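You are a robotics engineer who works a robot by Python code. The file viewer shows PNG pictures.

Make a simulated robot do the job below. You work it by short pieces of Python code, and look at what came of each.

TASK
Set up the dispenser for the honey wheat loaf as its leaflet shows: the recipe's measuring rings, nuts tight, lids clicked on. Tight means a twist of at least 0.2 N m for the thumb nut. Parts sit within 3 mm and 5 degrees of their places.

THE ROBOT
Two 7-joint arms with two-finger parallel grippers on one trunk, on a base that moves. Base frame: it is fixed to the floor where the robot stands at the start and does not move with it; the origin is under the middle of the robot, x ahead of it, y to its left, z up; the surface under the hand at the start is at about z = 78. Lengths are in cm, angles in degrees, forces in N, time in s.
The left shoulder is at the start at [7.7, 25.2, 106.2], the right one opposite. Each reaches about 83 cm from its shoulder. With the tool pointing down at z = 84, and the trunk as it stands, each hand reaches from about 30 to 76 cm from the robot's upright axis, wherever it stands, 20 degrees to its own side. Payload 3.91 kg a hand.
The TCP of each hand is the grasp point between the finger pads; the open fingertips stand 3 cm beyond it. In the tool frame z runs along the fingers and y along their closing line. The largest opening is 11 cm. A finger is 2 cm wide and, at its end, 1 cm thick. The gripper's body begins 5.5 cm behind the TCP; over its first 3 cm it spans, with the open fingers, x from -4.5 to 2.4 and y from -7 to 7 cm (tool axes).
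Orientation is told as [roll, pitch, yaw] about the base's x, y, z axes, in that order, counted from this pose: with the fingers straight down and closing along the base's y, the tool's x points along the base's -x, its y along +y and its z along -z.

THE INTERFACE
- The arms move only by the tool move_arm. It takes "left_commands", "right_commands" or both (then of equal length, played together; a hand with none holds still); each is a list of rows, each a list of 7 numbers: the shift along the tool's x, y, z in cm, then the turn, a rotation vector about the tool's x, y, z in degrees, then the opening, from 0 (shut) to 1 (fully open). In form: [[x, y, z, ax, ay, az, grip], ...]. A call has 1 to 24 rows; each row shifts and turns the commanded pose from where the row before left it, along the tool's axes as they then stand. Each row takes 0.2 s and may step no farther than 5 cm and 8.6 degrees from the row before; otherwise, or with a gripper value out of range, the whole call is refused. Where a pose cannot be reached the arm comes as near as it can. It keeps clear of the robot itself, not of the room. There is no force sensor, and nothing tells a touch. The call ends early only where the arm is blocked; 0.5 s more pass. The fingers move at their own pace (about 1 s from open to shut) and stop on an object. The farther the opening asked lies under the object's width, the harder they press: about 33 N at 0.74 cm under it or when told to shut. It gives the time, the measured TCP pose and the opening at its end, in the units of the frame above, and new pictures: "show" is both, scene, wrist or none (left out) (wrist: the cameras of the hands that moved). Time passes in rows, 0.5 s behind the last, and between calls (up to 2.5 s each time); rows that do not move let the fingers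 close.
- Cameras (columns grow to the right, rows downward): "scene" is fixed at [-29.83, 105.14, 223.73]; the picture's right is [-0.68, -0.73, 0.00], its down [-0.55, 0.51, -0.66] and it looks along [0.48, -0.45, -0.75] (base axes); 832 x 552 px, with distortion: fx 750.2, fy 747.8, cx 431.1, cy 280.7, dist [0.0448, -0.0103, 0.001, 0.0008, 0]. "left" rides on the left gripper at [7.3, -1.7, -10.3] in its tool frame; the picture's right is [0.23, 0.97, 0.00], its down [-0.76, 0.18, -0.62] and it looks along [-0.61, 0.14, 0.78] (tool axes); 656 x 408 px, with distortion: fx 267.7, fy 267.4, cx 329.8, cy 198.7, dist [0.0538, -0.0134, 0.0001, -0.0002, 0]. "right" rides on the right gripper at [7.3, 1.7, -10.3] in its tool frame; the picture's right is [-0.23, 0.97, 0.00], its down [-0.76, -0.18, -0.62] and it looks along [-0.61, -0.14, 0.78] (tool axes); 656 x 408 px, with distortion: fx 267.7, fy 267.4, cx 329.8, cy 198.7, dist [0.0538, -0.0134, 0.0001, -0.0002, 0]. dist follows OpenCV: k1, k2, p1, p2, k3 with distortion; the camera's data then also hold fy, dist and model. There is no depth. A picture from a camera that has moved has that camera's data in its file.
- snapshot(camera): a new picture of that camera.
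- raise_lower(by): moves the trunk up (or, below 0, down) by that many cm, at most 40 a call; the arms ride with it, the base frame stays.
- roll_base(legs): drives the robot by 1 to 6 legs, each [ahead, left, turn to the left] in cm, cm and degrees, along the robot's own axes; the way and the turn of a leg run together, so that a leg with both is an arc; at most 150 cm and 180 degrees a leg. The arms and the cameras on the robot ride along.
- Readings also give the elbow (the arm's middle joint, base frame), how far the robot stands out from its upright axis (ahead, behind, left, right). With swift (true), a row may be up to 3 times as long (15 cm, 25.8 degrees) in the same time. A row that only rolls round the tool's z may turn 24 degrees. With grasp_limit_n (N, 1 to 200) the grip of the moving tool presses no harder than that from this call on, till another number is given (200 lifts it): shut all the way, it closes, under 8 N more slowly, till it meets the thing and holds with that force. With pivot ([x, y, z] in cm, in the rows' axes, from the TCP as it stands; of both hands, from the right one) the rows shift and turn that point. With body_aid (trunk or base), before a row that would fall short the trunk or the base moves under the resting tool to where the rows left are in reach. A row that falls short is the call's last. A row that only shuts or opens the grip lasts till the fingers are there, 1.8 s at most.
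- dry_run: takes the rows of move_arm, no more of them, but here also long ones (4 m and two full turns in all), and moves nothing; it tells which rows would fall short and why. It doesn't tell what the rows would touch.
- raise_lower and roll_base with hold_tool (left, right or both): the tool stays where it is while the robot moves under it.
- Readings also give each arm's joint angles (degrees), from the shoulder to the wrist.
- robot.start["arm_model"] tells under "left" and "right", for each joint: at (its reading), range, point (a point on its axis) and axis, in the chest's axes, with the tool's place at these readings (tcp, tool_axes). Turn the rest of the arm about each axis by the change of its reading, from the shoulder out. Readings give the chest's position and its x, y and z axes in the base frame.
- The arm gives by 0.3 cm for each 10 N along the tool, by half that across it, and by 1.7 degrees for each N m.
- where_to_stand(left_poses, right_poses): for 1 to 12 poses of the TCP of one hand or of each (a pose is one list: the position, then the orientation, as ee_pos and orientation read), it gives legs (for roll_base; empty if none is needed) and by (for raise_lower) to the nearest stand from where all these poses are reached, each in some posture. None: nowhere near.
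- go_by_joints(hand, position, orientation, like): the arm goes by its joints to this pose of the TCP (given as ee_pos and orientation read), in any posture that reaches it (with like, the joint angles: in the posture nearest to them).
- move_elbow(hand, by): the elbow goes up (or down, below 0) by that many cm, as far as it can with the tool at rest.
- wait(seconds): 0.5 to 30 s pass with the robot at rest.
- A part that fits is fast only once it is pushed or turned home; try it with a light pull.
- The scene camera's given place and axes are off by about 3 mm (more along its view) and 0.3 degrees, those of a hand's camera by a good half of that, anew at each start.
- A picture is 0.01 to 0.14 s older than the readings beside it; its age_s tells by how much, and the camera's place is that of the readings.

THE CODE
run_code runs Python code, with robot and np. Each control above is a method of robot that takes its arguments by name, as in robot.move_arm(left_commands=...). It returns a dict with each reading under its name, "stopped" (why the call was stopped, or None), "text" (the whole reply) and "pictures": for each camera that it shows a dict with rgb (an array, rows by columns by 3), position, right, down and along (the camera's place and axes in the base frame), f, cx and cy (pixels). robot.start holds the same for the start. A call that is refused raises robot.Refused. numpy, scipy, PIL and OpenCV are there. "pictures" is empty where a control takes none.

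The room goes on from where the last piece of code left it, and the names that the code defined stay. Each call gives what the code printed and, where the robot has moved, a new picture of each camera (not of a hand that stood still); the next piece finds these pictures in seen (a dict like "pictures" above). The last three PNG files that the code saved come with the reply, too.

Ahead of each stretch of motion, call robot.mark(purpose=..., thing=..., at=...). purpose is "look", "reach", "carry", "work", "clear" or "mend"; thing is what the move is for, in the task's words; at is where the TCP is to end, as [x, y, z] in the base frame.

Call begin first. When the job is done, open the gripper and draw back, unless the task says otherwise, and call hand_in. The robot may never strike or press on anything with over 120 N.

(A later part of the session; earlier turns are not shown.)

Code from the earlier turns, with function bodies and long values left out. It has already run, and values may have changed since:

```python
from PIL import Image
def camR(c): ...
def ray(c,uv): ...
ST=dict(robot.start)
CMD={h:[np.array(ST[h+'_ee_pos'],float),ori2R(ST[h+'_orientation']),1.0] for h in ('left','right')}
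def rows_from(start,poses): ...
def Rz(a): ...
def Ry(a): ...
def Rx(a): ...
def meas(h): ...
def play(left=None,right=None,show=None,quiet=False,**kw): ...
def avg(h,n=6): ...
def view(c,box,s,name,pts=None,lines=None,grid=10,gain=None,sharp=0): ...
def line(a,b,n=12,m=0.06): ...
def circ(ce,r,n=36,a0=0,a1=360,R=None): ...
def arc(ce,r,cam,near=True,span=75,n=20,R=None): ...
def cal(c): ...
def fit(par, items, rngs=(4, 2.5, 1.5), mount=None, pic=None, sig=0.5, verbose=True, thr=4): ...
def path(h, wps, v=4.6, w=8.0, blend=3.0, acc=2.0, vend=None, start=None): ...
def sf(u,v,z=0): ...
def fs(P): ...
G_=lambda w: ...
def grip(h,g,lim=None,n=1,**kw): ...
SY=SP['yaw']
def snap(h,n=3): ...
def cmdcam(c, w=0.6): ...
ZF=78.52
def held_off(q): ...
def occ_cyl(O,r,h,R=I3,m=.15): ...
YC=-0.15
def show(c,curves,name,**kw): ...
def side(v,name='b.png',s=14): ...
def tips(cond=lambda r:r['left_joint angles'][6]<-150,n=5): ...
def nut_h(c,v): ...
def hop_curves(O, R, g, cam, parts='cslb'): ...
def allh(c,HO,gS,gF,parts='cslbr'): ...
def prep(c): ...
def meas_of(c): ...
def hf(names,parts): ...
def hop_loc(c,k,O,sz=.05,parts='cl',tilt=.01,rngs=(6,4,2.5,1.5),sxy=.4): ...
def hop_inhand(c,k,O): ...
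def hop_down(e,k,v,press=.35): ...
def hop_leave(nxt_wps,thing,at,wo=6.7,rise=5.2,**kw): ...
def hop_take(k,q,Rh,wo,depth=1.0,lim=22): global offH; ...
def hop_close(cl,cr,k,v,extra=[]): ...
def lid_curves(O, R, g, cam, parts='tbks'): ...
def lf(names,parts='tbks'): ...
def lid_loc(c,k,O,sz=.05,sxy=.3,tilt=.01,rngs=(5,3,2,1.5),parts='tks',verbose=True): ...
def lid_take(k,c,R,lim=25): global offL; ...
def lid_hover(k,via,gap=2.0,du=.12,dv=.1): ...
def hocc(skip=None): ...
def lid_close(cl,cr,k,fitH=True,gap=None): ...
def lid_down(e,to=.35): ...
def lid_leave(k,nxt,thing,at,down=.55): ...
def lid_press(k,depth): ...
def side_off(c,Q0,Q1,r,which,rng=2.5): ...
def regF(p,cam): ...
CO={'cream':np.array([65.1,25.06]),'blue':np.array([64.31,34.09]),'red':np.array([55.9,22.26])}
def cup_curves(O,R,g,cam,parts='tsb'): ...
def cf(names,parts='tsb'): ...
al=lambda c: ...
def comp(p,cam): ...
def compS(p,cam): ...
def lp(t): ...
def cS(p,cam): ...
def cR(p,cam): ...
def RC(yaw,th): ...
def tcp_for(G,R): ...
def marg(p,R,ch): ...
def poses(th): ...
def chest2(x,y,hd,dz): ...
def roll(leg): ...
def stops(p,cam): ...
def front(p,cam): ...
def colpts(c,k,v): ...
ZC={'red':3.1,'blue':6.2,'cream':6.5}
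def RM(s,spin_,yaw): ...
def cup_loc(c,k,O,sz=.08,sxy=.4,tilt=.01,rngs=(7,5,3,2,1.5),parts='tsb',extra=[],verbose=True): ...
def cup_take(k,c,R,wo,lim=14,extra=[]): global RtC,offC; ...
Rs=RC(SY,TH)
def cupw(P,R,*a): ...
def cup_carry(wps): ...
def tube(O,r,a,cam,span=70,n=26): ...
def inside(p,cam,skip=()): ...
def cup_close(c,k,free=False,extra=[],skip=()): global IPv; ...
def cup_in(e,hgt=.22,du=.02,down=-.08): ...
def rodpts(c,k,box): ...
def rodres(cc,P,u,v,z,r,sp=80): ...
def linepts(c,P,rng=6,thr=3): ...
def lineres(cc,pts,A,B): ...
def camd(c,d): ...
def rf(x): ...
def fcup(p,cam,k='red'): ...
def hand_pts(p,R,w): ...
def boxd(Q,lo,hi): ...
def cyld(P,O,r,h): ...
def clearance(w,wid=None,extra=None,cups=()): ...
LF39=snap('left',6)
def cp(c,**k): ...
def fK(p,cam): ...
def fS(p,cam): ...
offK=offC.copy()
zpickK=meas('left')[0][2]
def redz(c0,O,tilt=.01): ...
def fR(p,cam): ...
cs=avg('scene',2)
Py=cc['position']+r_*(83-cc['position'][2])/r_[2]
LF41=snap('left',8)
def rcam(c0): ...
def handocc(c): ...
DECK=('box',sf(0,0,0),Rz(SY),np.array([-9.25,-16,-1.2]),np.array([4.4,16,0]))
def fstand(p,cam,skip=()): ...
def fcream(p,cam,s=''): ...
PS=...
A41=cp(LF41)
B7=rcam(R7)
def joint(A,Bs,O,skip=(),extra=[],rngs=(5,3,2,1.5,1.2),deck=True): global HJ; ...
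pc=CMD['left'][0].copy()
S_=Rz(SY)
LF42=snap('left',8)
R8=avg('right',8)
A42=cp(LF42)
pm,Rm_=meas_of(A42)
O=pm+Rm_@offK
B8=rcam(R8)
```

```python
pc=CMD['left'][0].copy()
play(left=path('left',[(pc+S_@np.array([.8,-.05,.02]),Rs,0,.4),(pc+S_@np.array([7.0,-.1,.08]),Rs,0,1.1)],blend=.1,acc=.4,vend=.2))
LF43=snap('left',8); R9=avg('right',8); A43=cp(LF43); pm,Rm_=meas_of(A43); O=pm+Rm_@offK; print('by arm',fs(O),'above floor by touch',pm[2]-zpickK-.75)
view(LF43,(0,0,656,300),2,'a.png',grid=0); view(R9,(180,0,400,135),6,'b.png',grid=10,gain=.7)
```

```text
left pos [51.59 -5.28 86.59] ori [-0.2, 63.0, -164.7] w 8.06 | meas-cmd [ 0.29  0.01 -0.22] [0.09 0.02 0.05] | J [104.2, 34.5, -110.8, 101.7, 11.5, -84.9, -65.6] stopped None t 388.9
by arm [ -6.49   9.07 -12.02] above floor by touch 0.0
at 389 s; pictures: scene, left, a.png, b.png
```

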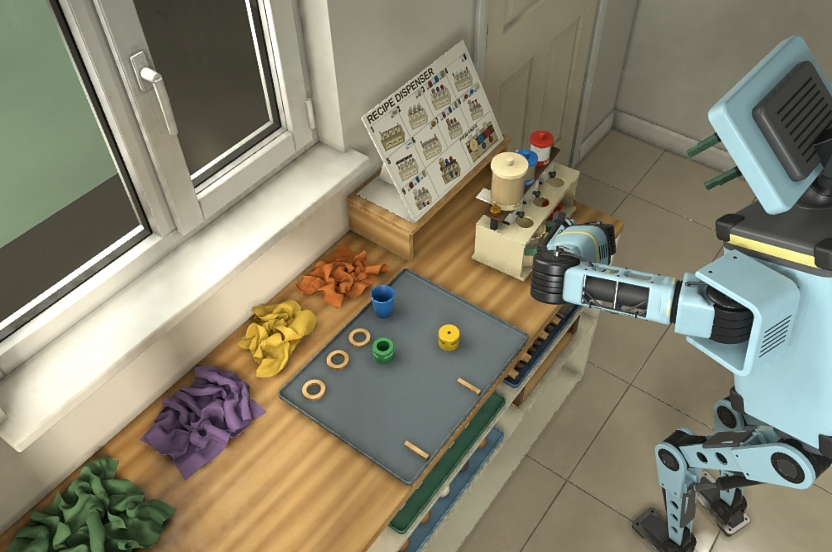

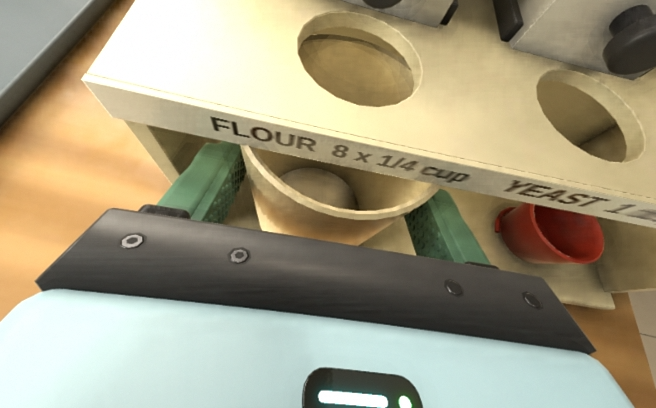

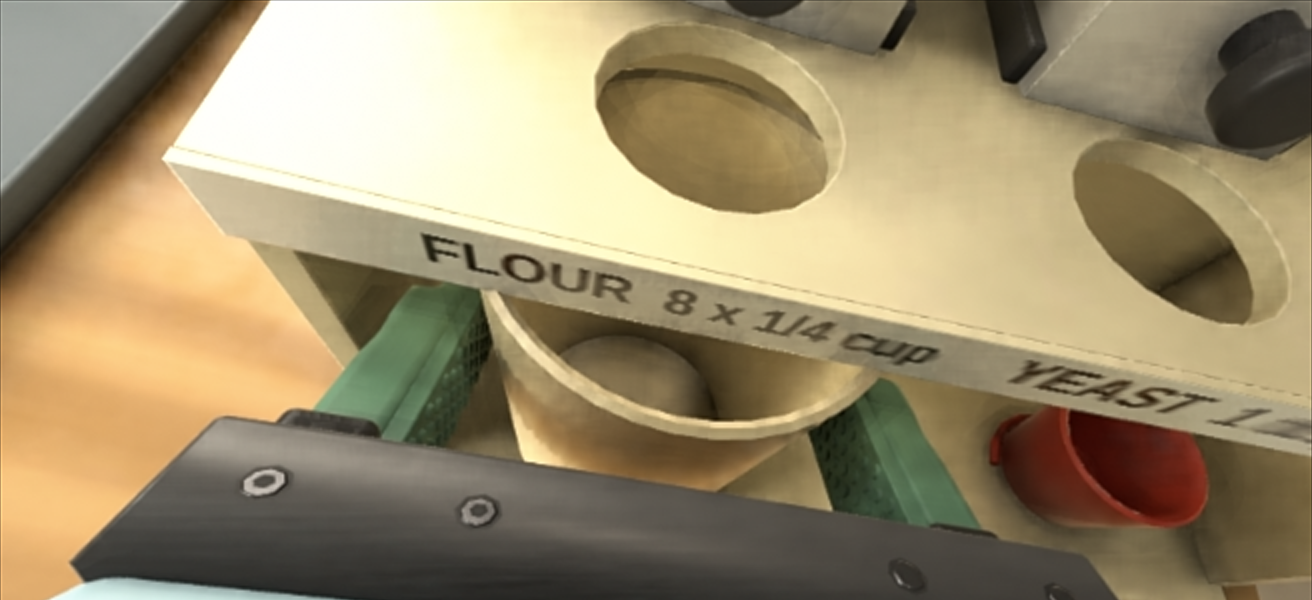

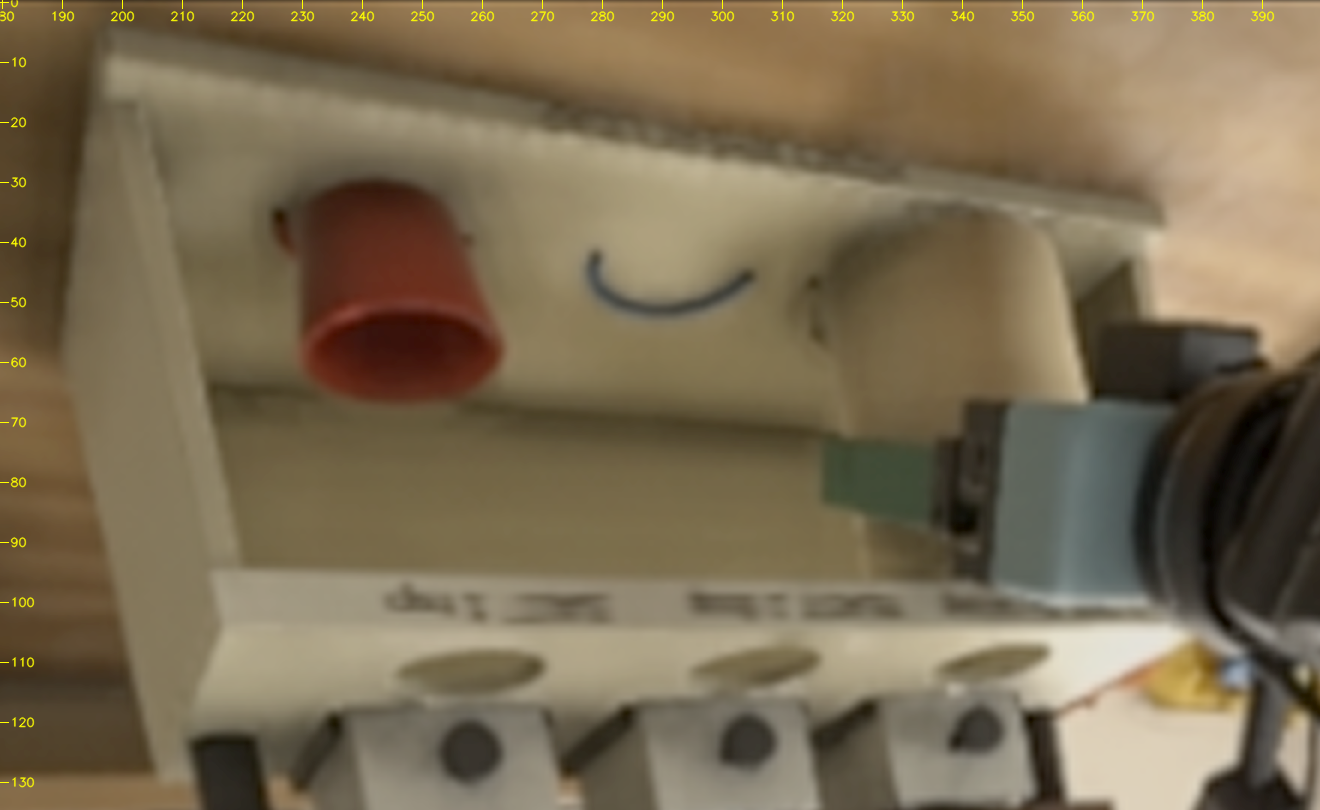

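```python
def fdeck(p,cam):
    w=15.94; f=p['df']; L=[line(sf(f,w,p['sb']),sf(f,-w,p['sb']),120,.01),line(sf(f,w,0),sf(f,-w,0),120,.01),line(sf(f+.3,w,0),sf(-2,w,0),20),line(sf(f,w,-.15),sf(f,w,p['sb']+.1),6)]
    for k in (1,0): L+=[arc(sf(-5.7,9*k,0),p['hr'],cam,True,85,20),arc(sf(-5.7,9*k,-.6),p['hr'],cam,False,45,12),arc(sf(-5.7,9*k,0),p['hr'],cam,False,80,20)]
    return L
def deckreg(c):
    c['occ']=handocc(c); c['d']=np.array([.06,.2,-.18,0,-.12,-.1])
    H=fit(dict(df=(-9.4,.06),sb=(-1.35,.04),hr=(2.21,.03)),[(c,fdeck)],rngs=(7,5,3,2,1.5),pic=(.3,.2),thr=3); print(c['d']); return H
Hd=deckreg(A43)
# the cup in the camera's frame, from the picture at the hover (it has not moved in the grip)
c0=cp(LF41); c0['occ']=handocc(c0); pm,Rm_=meas_of(c0); q2,H,f=cup_loc(c0,'cream',pm+Rm_@offK,sz=.15,tilt=.5,rngs=(5,3,2,1.5)); cc=cal(c0); relK=camR(cc)@(q2-cc['position']); relKt=camR(cc)@(q2+Ry(H['pit'])@Rx(H['rol'])@[0,0,10.55]-cc['position'])
def cupK(c): c1=cal(c); return c1['position']+camR(c1).T@relK, c1['position']+camR(c1).T@relKt
Ob,Ot=cupK(A43); print('bottom',fs(Ob),'top',fs(Ot))
show(A43,fdeck(Hd,cal(A43)['position'])+[circ(Ot-[0,0,.1],4.22,80),circ(Ot-[0,0,.05],3.9,80)],'a.png',s=2,box=(0,0,656,280),grid=0)
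B9=rcam(R9); B9['d']=B7['d'].copy(); show(B9,[circ(Ob,3.8,60),circ(sf(-5.7,9,-12.12),4.13,40,SY-90,SY+90),circ(sf(-5.7,0,-12.12),2.51,40,SY-90,SY+90)],'b.png',s=10,box=(270,20,380,90),grid=0,gain=.7)
```

```text
df=-9.33(0.01) sb=-1.39(0.01) hr=2.21(0.01)
  edges [(252, 0.21)]
[ 0.07  0.25 -0.16 -0.05 -0.05 -0.22]
x=45.45(0.04) y=-6.93(0.03) z=79.84(0.01) pit=-0.54(0.19) rol=0.12(0.22)
  edges [(62, 0.22)]
bottom [ -6.82   8.82 -11.98] top [-6.91  8.84 -1.43]
at 389 s; pictures: a.png, b.png
```

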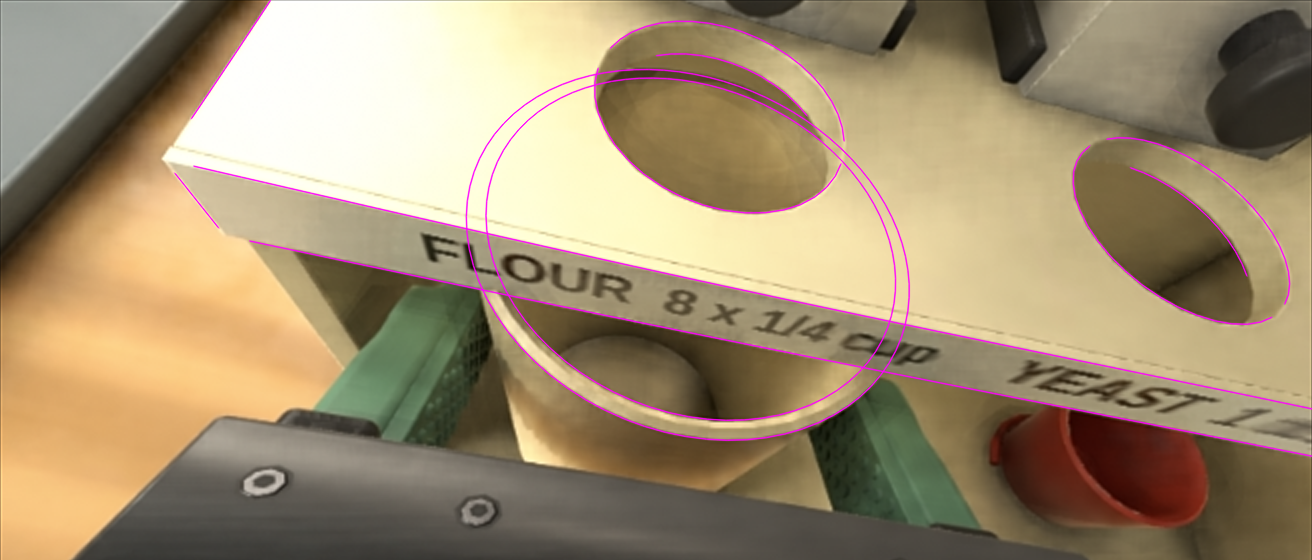

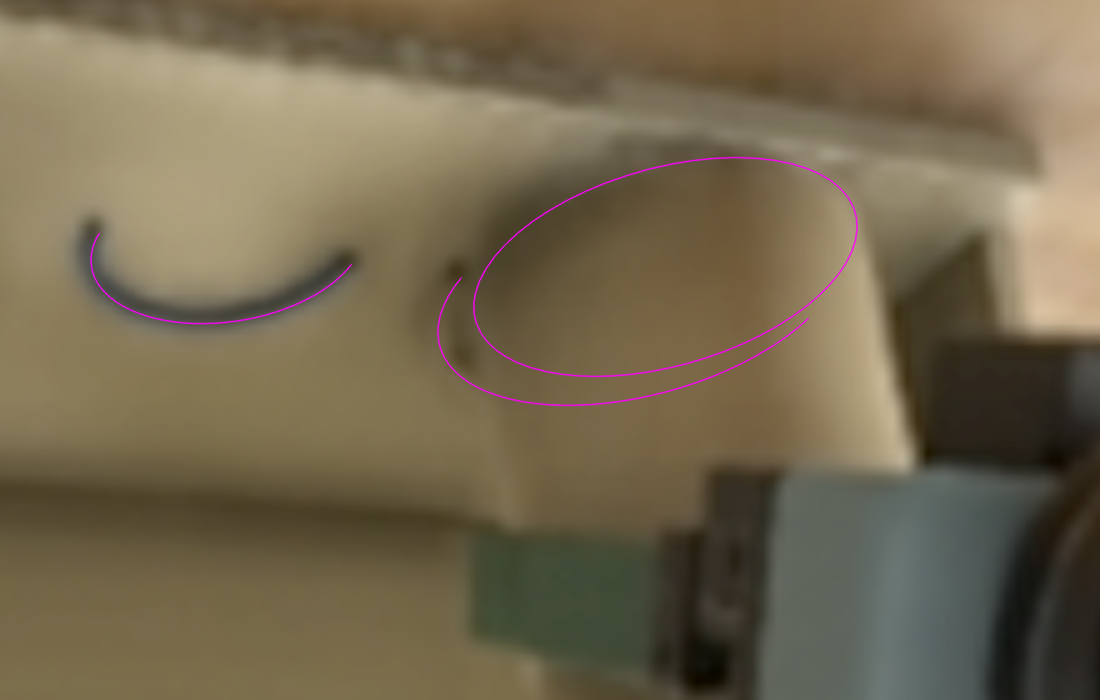

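```python
pc=CMD['left'][0].copy(); pe=pc+S_@np.array([1.14,.15,-.22])
robot.mark(purpose='carry',thing='cream cup',at=list(map(float,pe)))
play(left=path('left',[(pc+S_@np.array([.55,.15,0]),Rs,0,.4),(pc+S_@np.array([1.12,.15,-.03]),Rs,0,.3),(pe,Rs,0,.2)],blend=.08,acc=.4,vend=.15))
LF44=snap('left',8); R10=avg('right',8); A44=cp(LF44); pm,Rm_=meas_of(A44); print('by arm',fs(pm+Rm_@offK),'above floor by touch',pm[2]-zpickK-.75)
Hd=deckreg(A44); Ob,Ot=cupK(A44); print('bottom',fs(Ob),'top',fs(Ot))
show(A44,fdeck(Hd,cal(A44)['position'])+[circ(Ot-[0,0,.1],4.22,80),circ(Ot-[0,0,.05],3.9,80)],'a.png',s=2,box=(0,0,656,280),grid=0)
view(R10,(270,20,380,90),10,'b.png',grid=10,gain=.7)
d=np.abs(LF44['rgb'].astype(int)-LF43['rgb'])[160:250,240:420]; Image.fromarray(np.vstack([view(c,(230,150,450,255),4,None,grid=10) for c in (LF43,LF44)])).save('c.png')
```

```text
left pos [52.7  -4.81 86.58] ori [-0.4, 63.1, -164.9] w 8.06 | meas-cmd [ 0.35  0.03 -0.01] [ 0.2  -0.05  0.02] | J [104.2, 34.7, -110.6, 99.7, 11.6, -82.8, -66.3] stopped None t 390.0
by arm [ -5.29   9.24 -12.03] above floor by touch -0.010000000000005116
df=-9.32(0.01) sb=-1.40(0.01) hr=2.21(0.01)
  edges [(232, 0.17)]
[ 0.17  0.23 -0.13  0.03 -0.13 -0.16]
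bottom [ -5.63   8.98 -12.09] top [-5.73  8.97 -1.54]
at 390 s; pictures: scene, left, a.png, b.png, c.png
```

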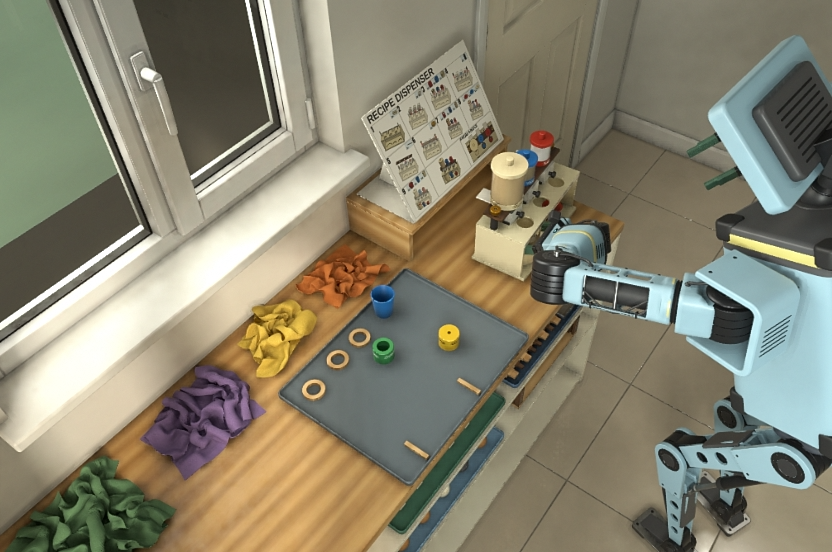

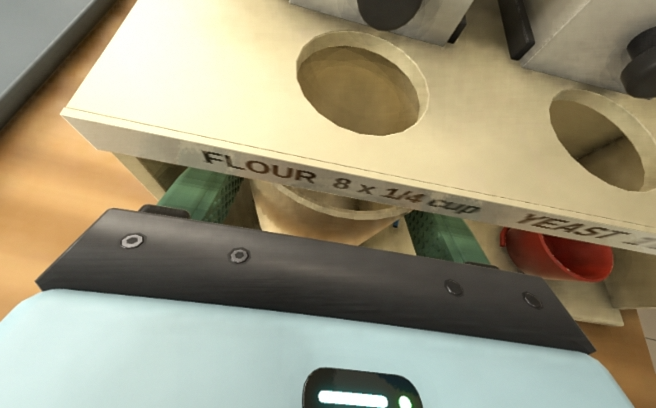

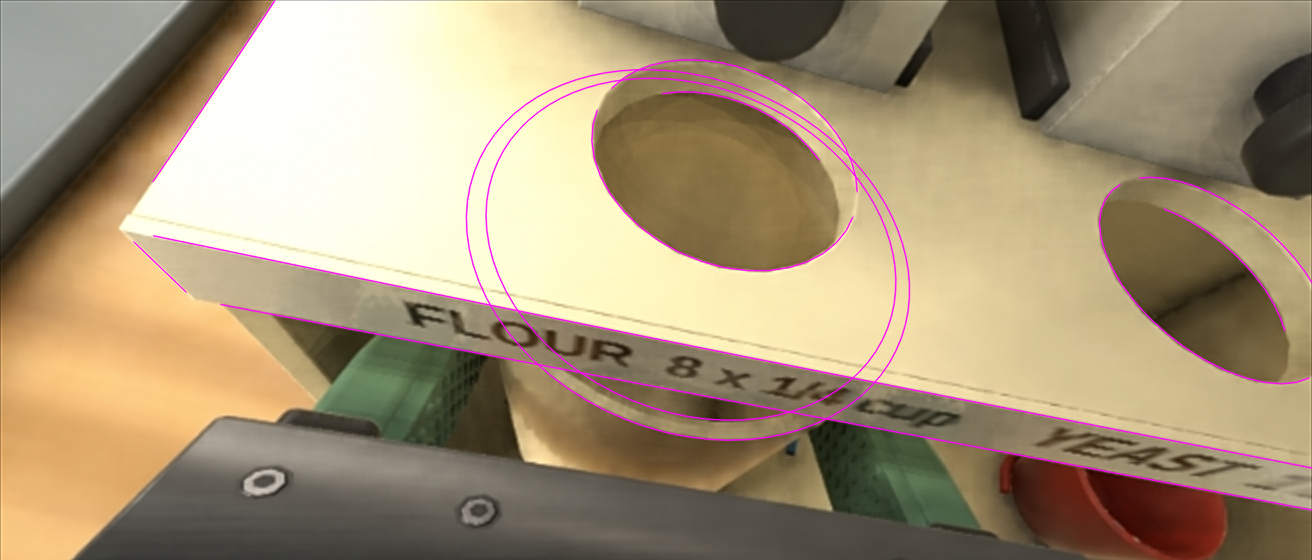

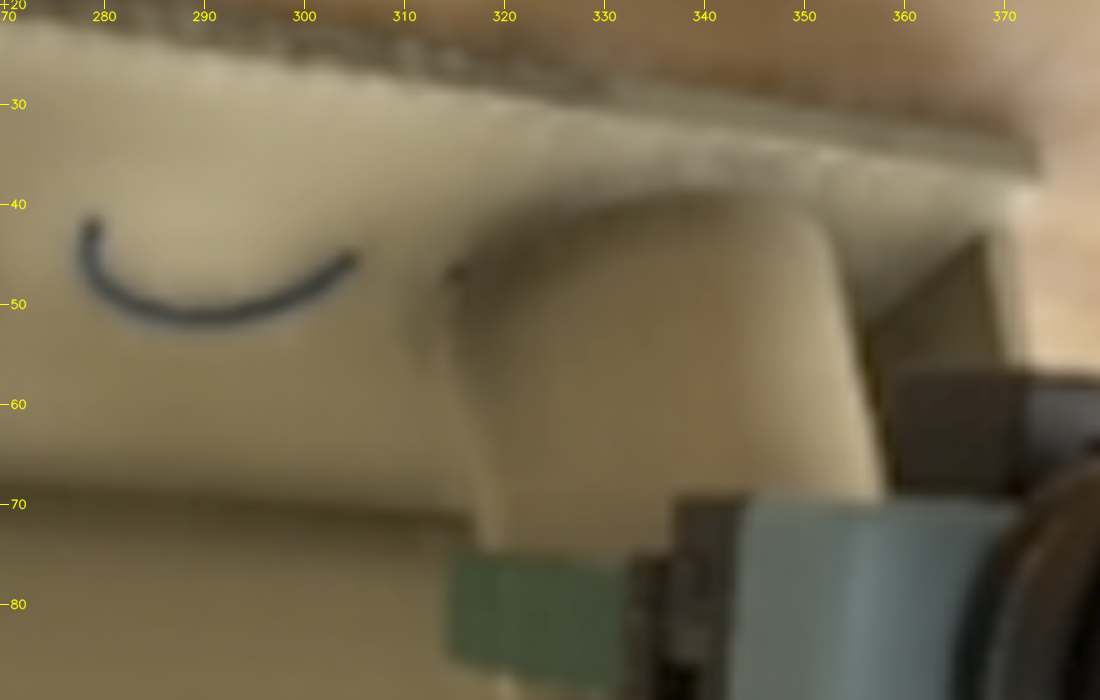

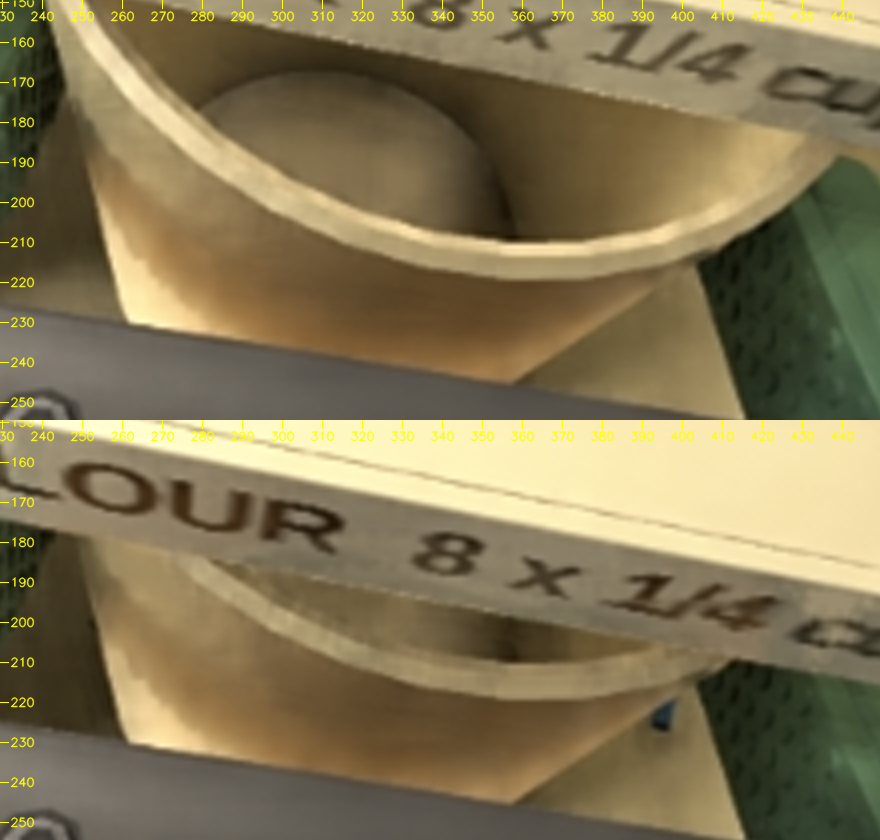

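```python
def bp(px,z):
    r_=ray(cc_s,px); r_=np.array(r_)[-1] if np.ndim(r_)>1 else np.array(r_); return cc_s['position']+r_*(z-cc_s['position'][2])/r_[2]
cc_s=cal(cs); Pg=bp((383,344.5),83); print('green',Pg)
cB=cp(LF39); cmdcam(cB,1.0); qB,H,f=cup_loc(cB,'blue',np.r_[CO['blue']+[-.1,0],78.7],sz=.1,extra=occ_cyl(np.r_[64.95,25.15,89.25],4.22,10.55)); print(qB)
Rb=RC(22,27); woB=7.2
pgB=tcp_for(np.r_[qB[:2]+[.15,.15],ZF+ZC['blue']+.05],Rb); preB=pgB-Rb[:,2]*7.5
pc=CMD['left'][0].copy(); pw=pc+S_@np.array([-7.5,0,.3])
wB=path('left',[(pc+S_@np.array([-4,0,.15]),Rs,G_(8.7),1.5),(pw,Rs,G_(8.7),2.4),(sf(-18,15,-3),Rs,G_(woB)),(sf(-15,27,-1),RC(18,27),G_(woB)),(sf(-4,40,-.5),Rb,G_(woB)),(preB,Rb,G_(woB))],blend=2.2,v=4.6,acc=1.6,start=(pc,Rs,G_(8.7)))
clearance(wB,cups=('blue',))
print([(round(cyld(hand_pts(p,R,g*11),np.r_[Py[:2],ZF],2.8,4.6),1),round(cyld(hand_pts(p,R,g*11),np.r_[Pg[:2],ZF],2.8,4.6),1)) for p,R,g in wB[-8:]+[(pgB,Rb,G_(woB))]])
print(robot.dry_run(left_commands=rows_from(CMD['left'],(wB+[(pgB,Rb,1)])[:24]))['text'])
```

```text
green [53.87 42.77 83.  ]
x=64.20(0.04) y=34.15(0.07) z=78.69(0.06) pit=-0.00(0.01) rol=0.00(0.01)
  edges [(62, 0.19)]
[64.2  34.15 78.69]
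0 [-8.7  9.1 -5. ] stand 0.0 top 4.9 blue 32.8 low 84.4
1 [-10.2   9.1  -4.9] stand 0.0 top 5.6 blue 33.7 low 84.5
2 [-11.7   9.1  -4.9] stand 0.0 top 6.2 blue 34.6 low 84.5
3 [-14.    9.4  -4.7] stand 1.3 top 7.4 blue 35.9 low 84.7
4 [-15.8  11.   -4.2] stand 3.1 top 8.5 blue 36.5 low 85.2
5 [-17.5  14.6  -3.2] stand 4.9 top 9.6 blue 35.3 low 86.2
6 [-17.   18.8  -2.4] stand 4.3 top 8.8 blue 32.5 low 87.0
7 [-15.9  23.3  -1.6] stand 4.2 top 8.0 blue 29.4 low 87.8
8 [-14.4  27.5  -1. ] stand 7.2 top 9.1 blue 26.3 low 88.4
9 [-11.6  31.1  -0.8] stand 9.6 top 10.8 blue 22.6 low 88.5
10 [-8.6 34.6 -0.7] stand 11.8 top 12.9 blue 19.0 low 88.7
11 [-5.6 38.1 -0.6] stand 14.6 top 15.1 blue 15.8 low 88.8
12 [-2.  40.5 -0.9] stand 16.5 top 16.9 blue 12.3 low 88.5
13 [ 2.3 41.6 -1.8] stand 17.2 top 17.5 blue 8.2 low 87.5
14 [ 5.3 42.3 -2.5] stand 17.6 top 17.9 blue 5.5 low 86.9
15 [ 6.8 42.7 -2.8] stand 17.9 top 18.1 blue 4.2 low 86.6
[(np.float64(12.2), np.float64(27.1)), (np.float64(8.5), np.float64(22.8)), (np.float64(5.9), np.float64(18.5)), (np.float64(5.7), np.float64(14.3)), (np.float64(5.5), np.float64(10.4)), (np.float64(5.2), np.float64(7.4)), (np.float64(4.5), np.float64(6.0)), (np.float64(4.3), np.float64(5.6)), (np.float64(4.2), np.float64(2.4))]
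every row is in reach
at 390 s; pictures: scene
```

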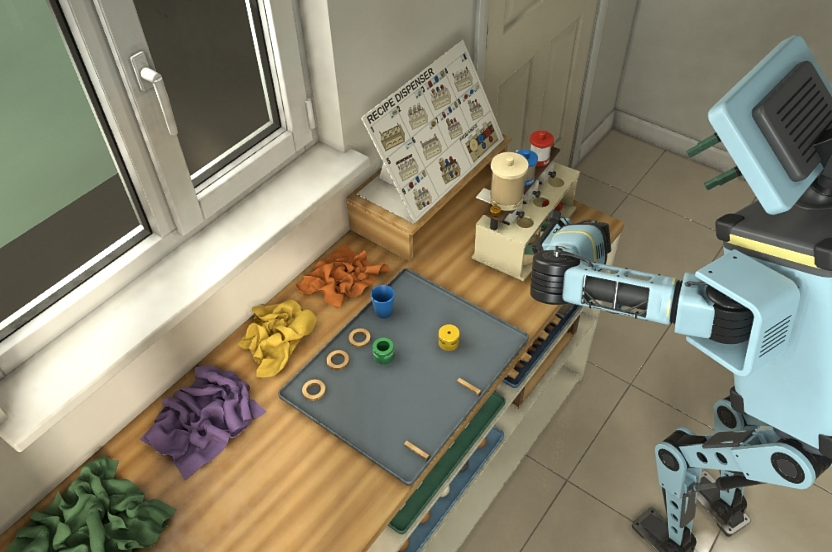

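```python
robot.mark(purpose='clear',thing='cream cup',at=list(map(float,pw)))
play(left=[(pc+S_@np.array([0,0,.12]),Rs,G_(8.7))]*1+[(pc+S_@np.array([0,0,.12]),Rs,G_(8.7))]*2)
if ST['left_width']>8.5:
    wB=path('left',[(pc+S_@np.array([-4,0,.2]),Rs,G_(8.7),1.5),(pw+S_@np.array([-.3,0,0]),Rs,G_(8.7),2.4),(sf(-18,15,-3),Rs,G_(woB)),(sf(-15,27,-1),RC(18,27),G_(woB)),(sf(-4,40,-.5),Rb,G_(woB)),(preB,Rb,G_(woB))],blend=2.2,v=4.6,acc=1.6)
    robot.mark(purpose='reach',thing='blue cup',at=list(map(float,pgB)))
    play(left=wB)
    LF45=snap('left',6); cmdcam(LF45,1.0)
    q,H,f=cup_loc(LF45,'blue',qB,sz=.15); print(q)
    show(LF45,f(H,cal(LF45)['position']),'a.png',s=2,box=(0,0,656,300),grid=0)
    R11=avg('right',8); view(R11,(180,0,400,135),6,'b.png',grid=10,gain=.7)
```

```text
left pos [52.68 -4.83 86.58] ori [-0.4, 63.1, -164.9] w 8.68 | meas-cmd [ 0.33  0.01 -0.13] [ 0.2  -0.05  0.02] | J [104.2, 34.7, -110.6, 99.7, 11.6, -82.8, -66.3] stopped None t 390.7
left pos [57.25 31.36 88.91] ori [0.5, 62.8, -157.4] w 7.15 | meas-cmd [0.34 0.07 0.05] [-0.29  0.1   0.15] | J [111.9, 70.0, -117.5, 85.1, 8.4, -40.1, -73.5] stopped None t 394.6
x=64.38(0.04) y=34.27(0.01) z=78.70(0.04) pit=-0.00(0.01) rol=0.00(0.01)
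  edges [(98, 0.26)]
[64.38 34.27 78.7 ]
at 395 s; pictures: scene, left, a.png, b.png
```

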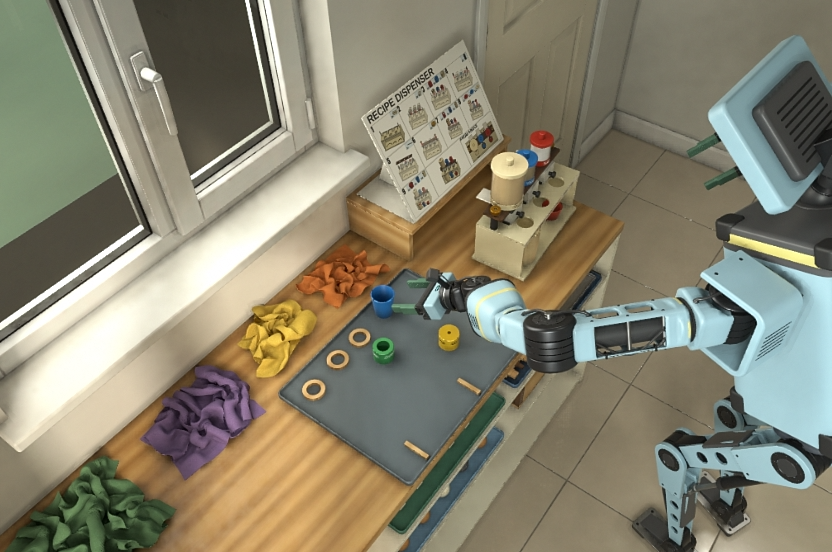

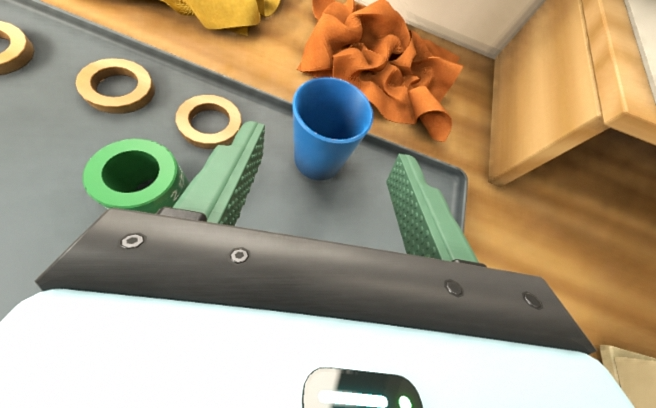

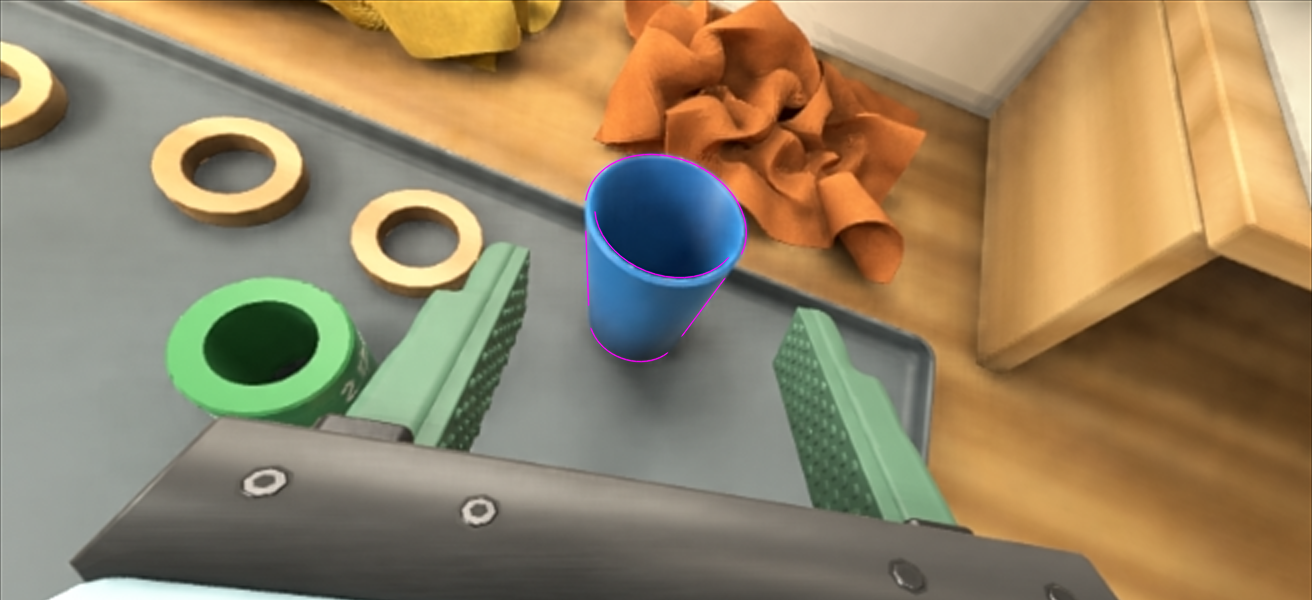

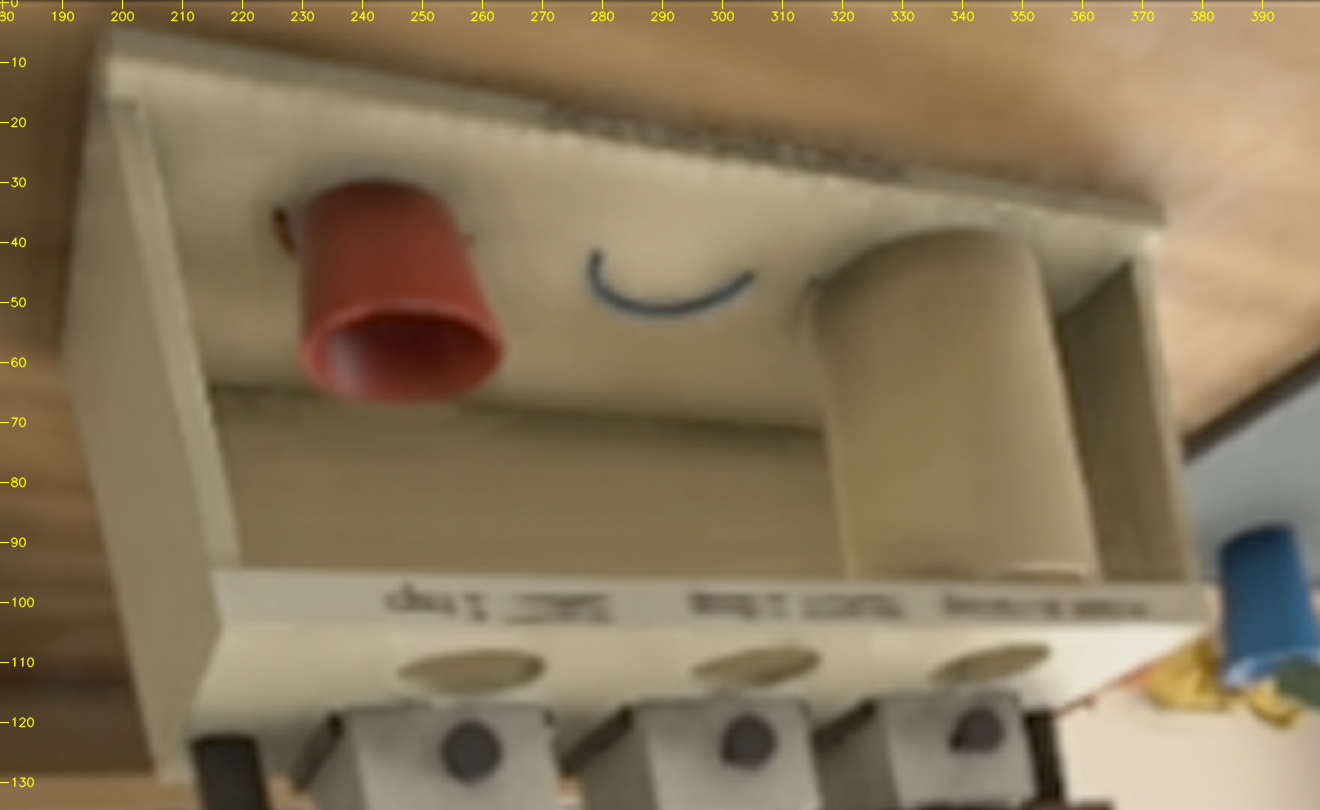

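```python
c=cp(LF45); cc=cal(c); pm,Rm_=meas_of(c); cam_t=Rm_.T@(cc['position']-pm)
def tp(px,x):
    r_=ray(cc,px); r_=np.array(r_)[-1] if np.ndim(r_)>1 else np.array(r_); r_=Rm_.T@r_; return cam_t+r_*(x-cam_t[0])/r_[0]
for nm,px in dict(tip_in=(528,249),tip_out=(490,244),step_in=(462,291),step_out=(434,291),mid_out=(395,345),root_out=(347,415),root_in=(417,445),Rtip_in=(800,310),Rtip_out=(825,315),Rstep_in=(848,368),Rstep_out=(876,378),Rroot=(950,522)).items():
    p2=((px[0]+.5)/2-.5,(px[1]+.5)/2-.5); print(nm,tp(p2,1.0),tp(p2,.5))
print(c['st']['left_width']/2)
Image.fromarray(np.hstack([view(c,(160,110,280,230),6,None,grid=10),view(c,(375,140,495,260),6,None,grid=10)])).save('a.png')
```

```text
tip_in [ 1.   -3.81  2.77] [ 0.5  -3.97  3.84]
tip_out [ 1.   -4.7   2.58] [ 0.5  -4.93  3.63]
step_in [ 1.   -4.68  0.09] [ 0.5  -4.92  0.94]
step_out [ 1.   -5.17 -0.13] [ 0.5  -5.45  0.7 ]
mid_out [ 1.   -5.18 -2.19] [ 0.5  -5.46 -1.53]
root_out [ 1.   -5.15 -4.09] [ 0.5  -5.43 -3.59]
root_in [ 1.   -4.04 -4.48] [ 0.5  -4.23 -4.01]
Rtip_in [1.   3.5  2.61] [0.5  3.94 3.66]
Rtip_out [1.   4.23 2.62] [0.5  4.72 3.68]
Rstep_in [1.   4.15 0.1 ] [0.5  4.64 0.94]
Rstep_out [ 1.    4.79 -0.1 ] [0.5  5.33 0.73]
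Rroot [ 1.   4.7 -4.3] [ 0.5   5.23 -3.81]
3.575
at 395 s; pictures: a.png
```

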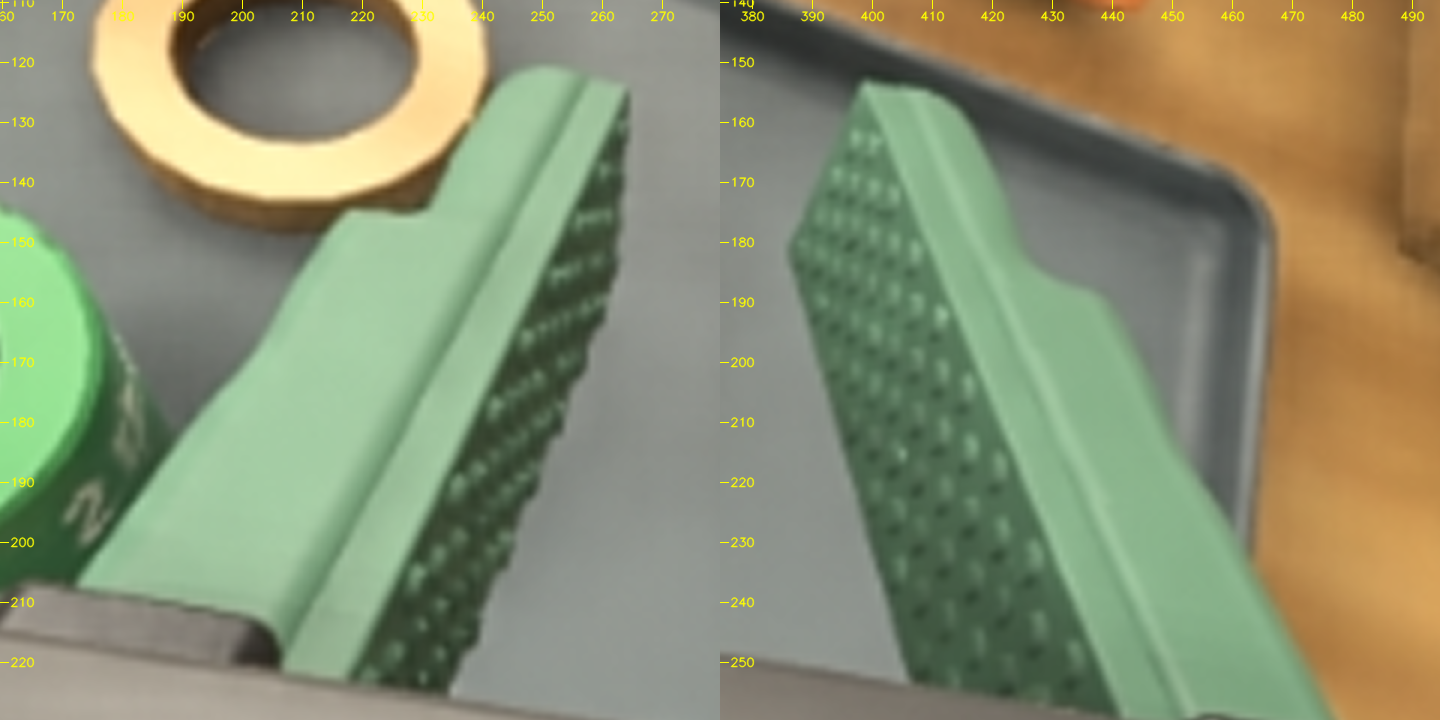

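```python
ZC['blue']=5.2
pgB=tcp_for(np.r_[q[:2]+[.08,.05],ZF+ZC['blue']+.05],Rb)-Rb[:,1]*YC
print([(round(cyld(hand_pts(pgB,Rb,woB),np.r_[P_[:2],ZF],2.8,4.6),1)) for P_ in (Py,Pg)])
robot.mark(purpose='reach',thing='blue cup',at=list(map(float,pgB)))
play(left=path('left',[(pgB-Rb[:,2]*5.0,Rb,G_(woB),1.8),(pgB,Rb,G_(woB),1.6)],blend=.8,acc=.8))
if np.linalg.norm(meas('left')[0]-pgB)<0.55 and 'short' not in ST['text']:
    grip('left',0,lim=16); zpickB=meas('left')[0][2]
    LF46=snap('left',6); cmdcam(LF46,1.0); q2,H,f=cup_loc(LF46,'blue',q,sz=.15,tilt=.5,rngs=(8,6,4,3,2,1.5)); offC=held_off(q2); offB=offC.copy(); print('off',offC)
    show(LF46,f(H,cal(LF46)['position']),'c.png',s=3,box=(130,0,530,280),grid=0)
```

```text
[np.float64(3.4), np.float64(2.4)]
left pos [63.33 33.57 84.44] ori [0.6, 62.8, -157.4] w 7.15 | meas-cmd [ 0.05 -0.11 -0.01] [-0.33  0.08  0.07] | J [102.8, 55.9, -115.6, 57.2, 8.0, -26.0, -67.7] stopped None t 396.2
left pos [63.32 33.58 84.44] ori [0.6, 62.8, -157.4] w 5.52 | meas-cmd [ 0.04 -0.1  -0.01] [-0.33  0.08  0.07] | J [102.8, 55.9, -115.5, 57.3, 8.0, -26.0, -67.7] stopped None t 397.1
x=64.45(0.03) y=34.27(0.02) z=78.74(0.03) pit=-0.38(0.23) rol=0.00(0.24)
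  edges [(69, 0.16)]
off [-4.5  -0.1   3.76]
at 397 s; pictures: scene, left, c.png
```

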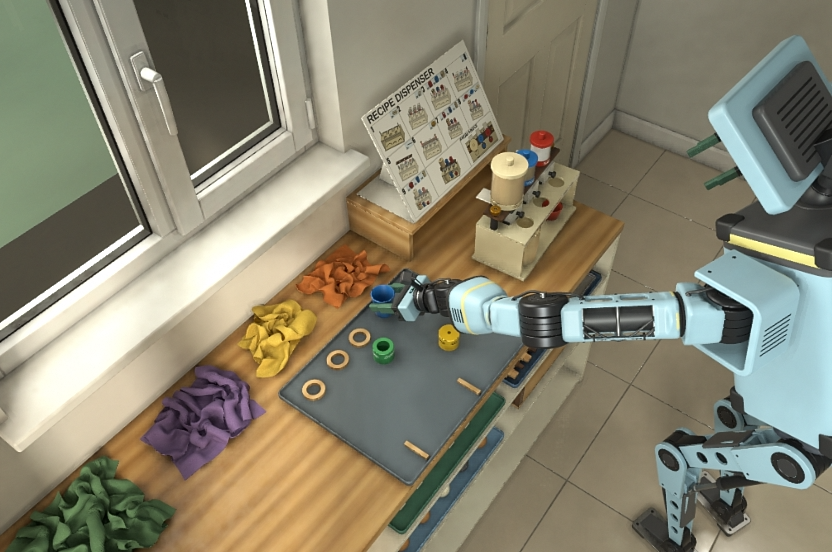

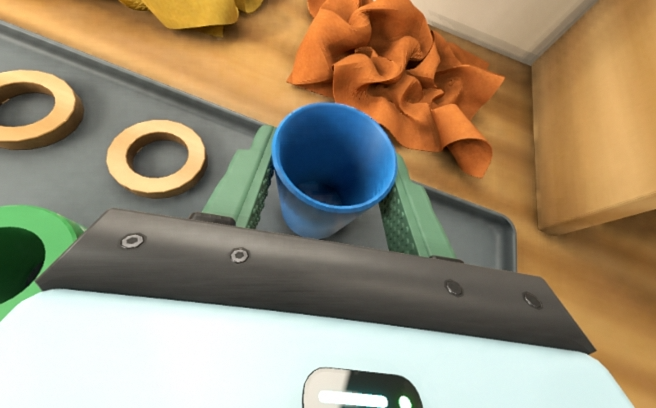

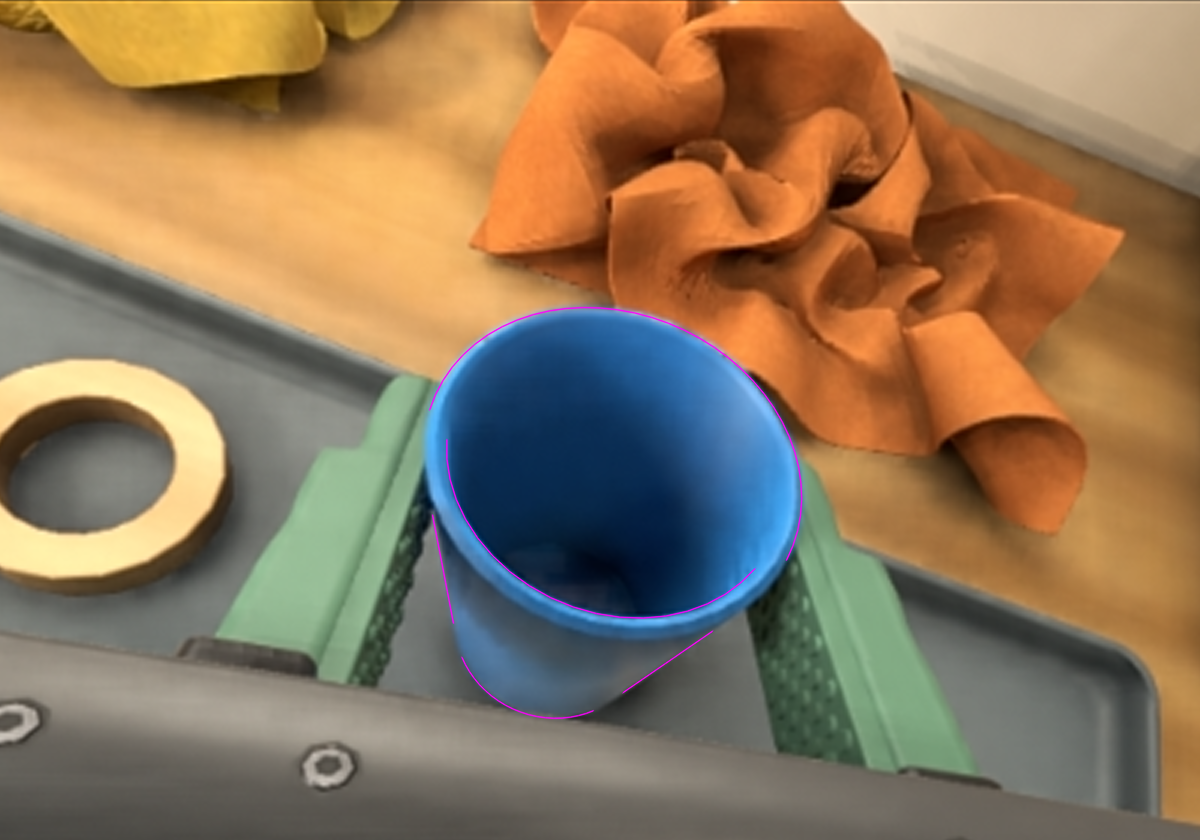

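```python
O0=CMD['left'][0]+Rb@(offC-[0,YC,0]); print(fs(O0))
hov=cupw(sf(-12.6,0,-12),Rs,1.6); hov[0][2]=zpickB+.75+.55+.15
wps=[cupw(O0+[-.3,-.3,2.2],Rb,2.0),cupw(sf(9,40,-7.5),RC(21,27)),cupw(sf(-11,28,-7),RC(17,27)),cupw(sf(-17,17.5,-8.5),Rs),cupw(sf(-16.3,2,-10.8),Rs,4.0),hov]
w=path('left',wps,blend=2.5,v=4.4)
ex=np.vstack([offC+(Rb.T@(circ(np.array([0,0,z]),r,16)).T).T for z,r in ((0,2.2),(3.5,2.55),(6.96,2.9))])
clearance(w,wid=5.7,extra=ex)
cy=[[round(float(cyld(np.vstack([hand_pts(p,R,5.7),p+ex@R.T]),P_,r,h)),1) for p,R,g in w] for P_,r,h in ((np.r_[Py[:2],ZF],2.8,4.6),(np.r_[Pg[:2],ZF],2.8,4.6),(sf(-5.7,9,-12.2),4.22,10.6))]; print(cy)
t=robot.dry_run(left_commands=rows_from(CMD['left'],w[:24]))['text']; print(t)
if 'every row' in t and min(min(x) for x in cy)>1.5:
    robot.mark(purpose='carry',thing='blue cup',at=list(map(float,cupw(sf(-5.7,0,-12.1),Rs)[0])))
    play(left=w)
    LF47=snap('left',8); R12=avg('right',8)
    view(LF47,(0,0,656,300),2,'a.png',grid=0); view(R12,(180,0,400,135),6,'b.png',grid=10,gain=.7)
```

```text
[ 14.84  43.42 -12.89]
0 [13.2 43.1 -5.5] stand 18.3 top 18.5  low 80.4
1 [11.7 42.3 -4.2] stand 17.5 top 17.6  low 81.7
2 [ 8.7 40.5 -2.4] stand 15.9 top 16.0  low 83.5
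3 [ 5.2 38.4 -1.7] stand 14.1 top 14.4  low 84.2
4 [ 1.6 36.3 -1.6] stand 12.4 top 12.7  low 84.3
5 [-2.1 34.1 -1.5] stand 10.6 top 10.8  low 84.4
6 [-5.8 31.9 -1.5] stand 8.7 top 9.5  low 84.5
7 [-9.4 29.8 -1.4] stand 8.1 top 9.5  low 84.6
8 [-12.6  27.2  -1.4] stand 6.8 top 8.6  low 84.5
9 [-14.8  23.7  -1.9] stand 4.4 top 7.6  low 84.0
10 [-16.9  20.1  -2.4] stand 4.2 top 8.1  low 83.5
11 [-18.2  16.3  -3. ] stand 4.5 top 8.6  low 82.9
12 [-18.1  12.6  -3.5] stand 4.4 top 8.7  low 82.4
13 [-17.9   8.8  -4.1] stand 4.2 top 8.7  low 81.8
14 [-17.7   5.   -4.6] stand 4.0 top 8.7  low 81.3
15 [-17.2   2.5  -5.1] stand 3.5 top 8.4  low 80.9
16 [-16.4   1.4  -5.3] stand 2.7 top 7.8  low 80.6
17 [-15.    0.7  -5.5] stand 1.3 top 6.9  low 80.4
18 [-13.9   0.   -5.7] stand 0.2 top 6.2  low 80.2
[[4.7, 5.2, 5.3, 5.3, 4.8, 4.7, 6.3, 8.8, 11.9, 15.7, 19.6, 23.3, 26.5, 29.9, 33.3, 35.4, 36.2, 36.5, 36.6], [3.1, 4.8, 8.3, 10.4, 12.8, 15.9, 19.3, 22.9, 26.7, 30.6, 34.6, 38.3, 41.4, 44.6, 47.8, 49.8, 50.6, 50.7, 50.9], [21.3, 20.4, 18.9, 17.2, 15.4, 13.7, 12.4, 12.0, 10.6, 8.2, 6.6, 5.7, 4.6, 3.8, 4.3, 4.5, 4.2, 3.4, 3.0]]
every row is in reach
left pos [ 48.67 -15.29  85.76] ori [0.0, 63.0, -164.6] w 5.5 | meas-cmd [ 0.34  0.04 -0.13] [-0.    0.   -0.03] | J [101.1, 19.2, -108.5, 95.3, 14.2, -93.5, -64.0] stopped None t 401.4
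at 401 s; pictures: scene, left, a.png, b.png
```

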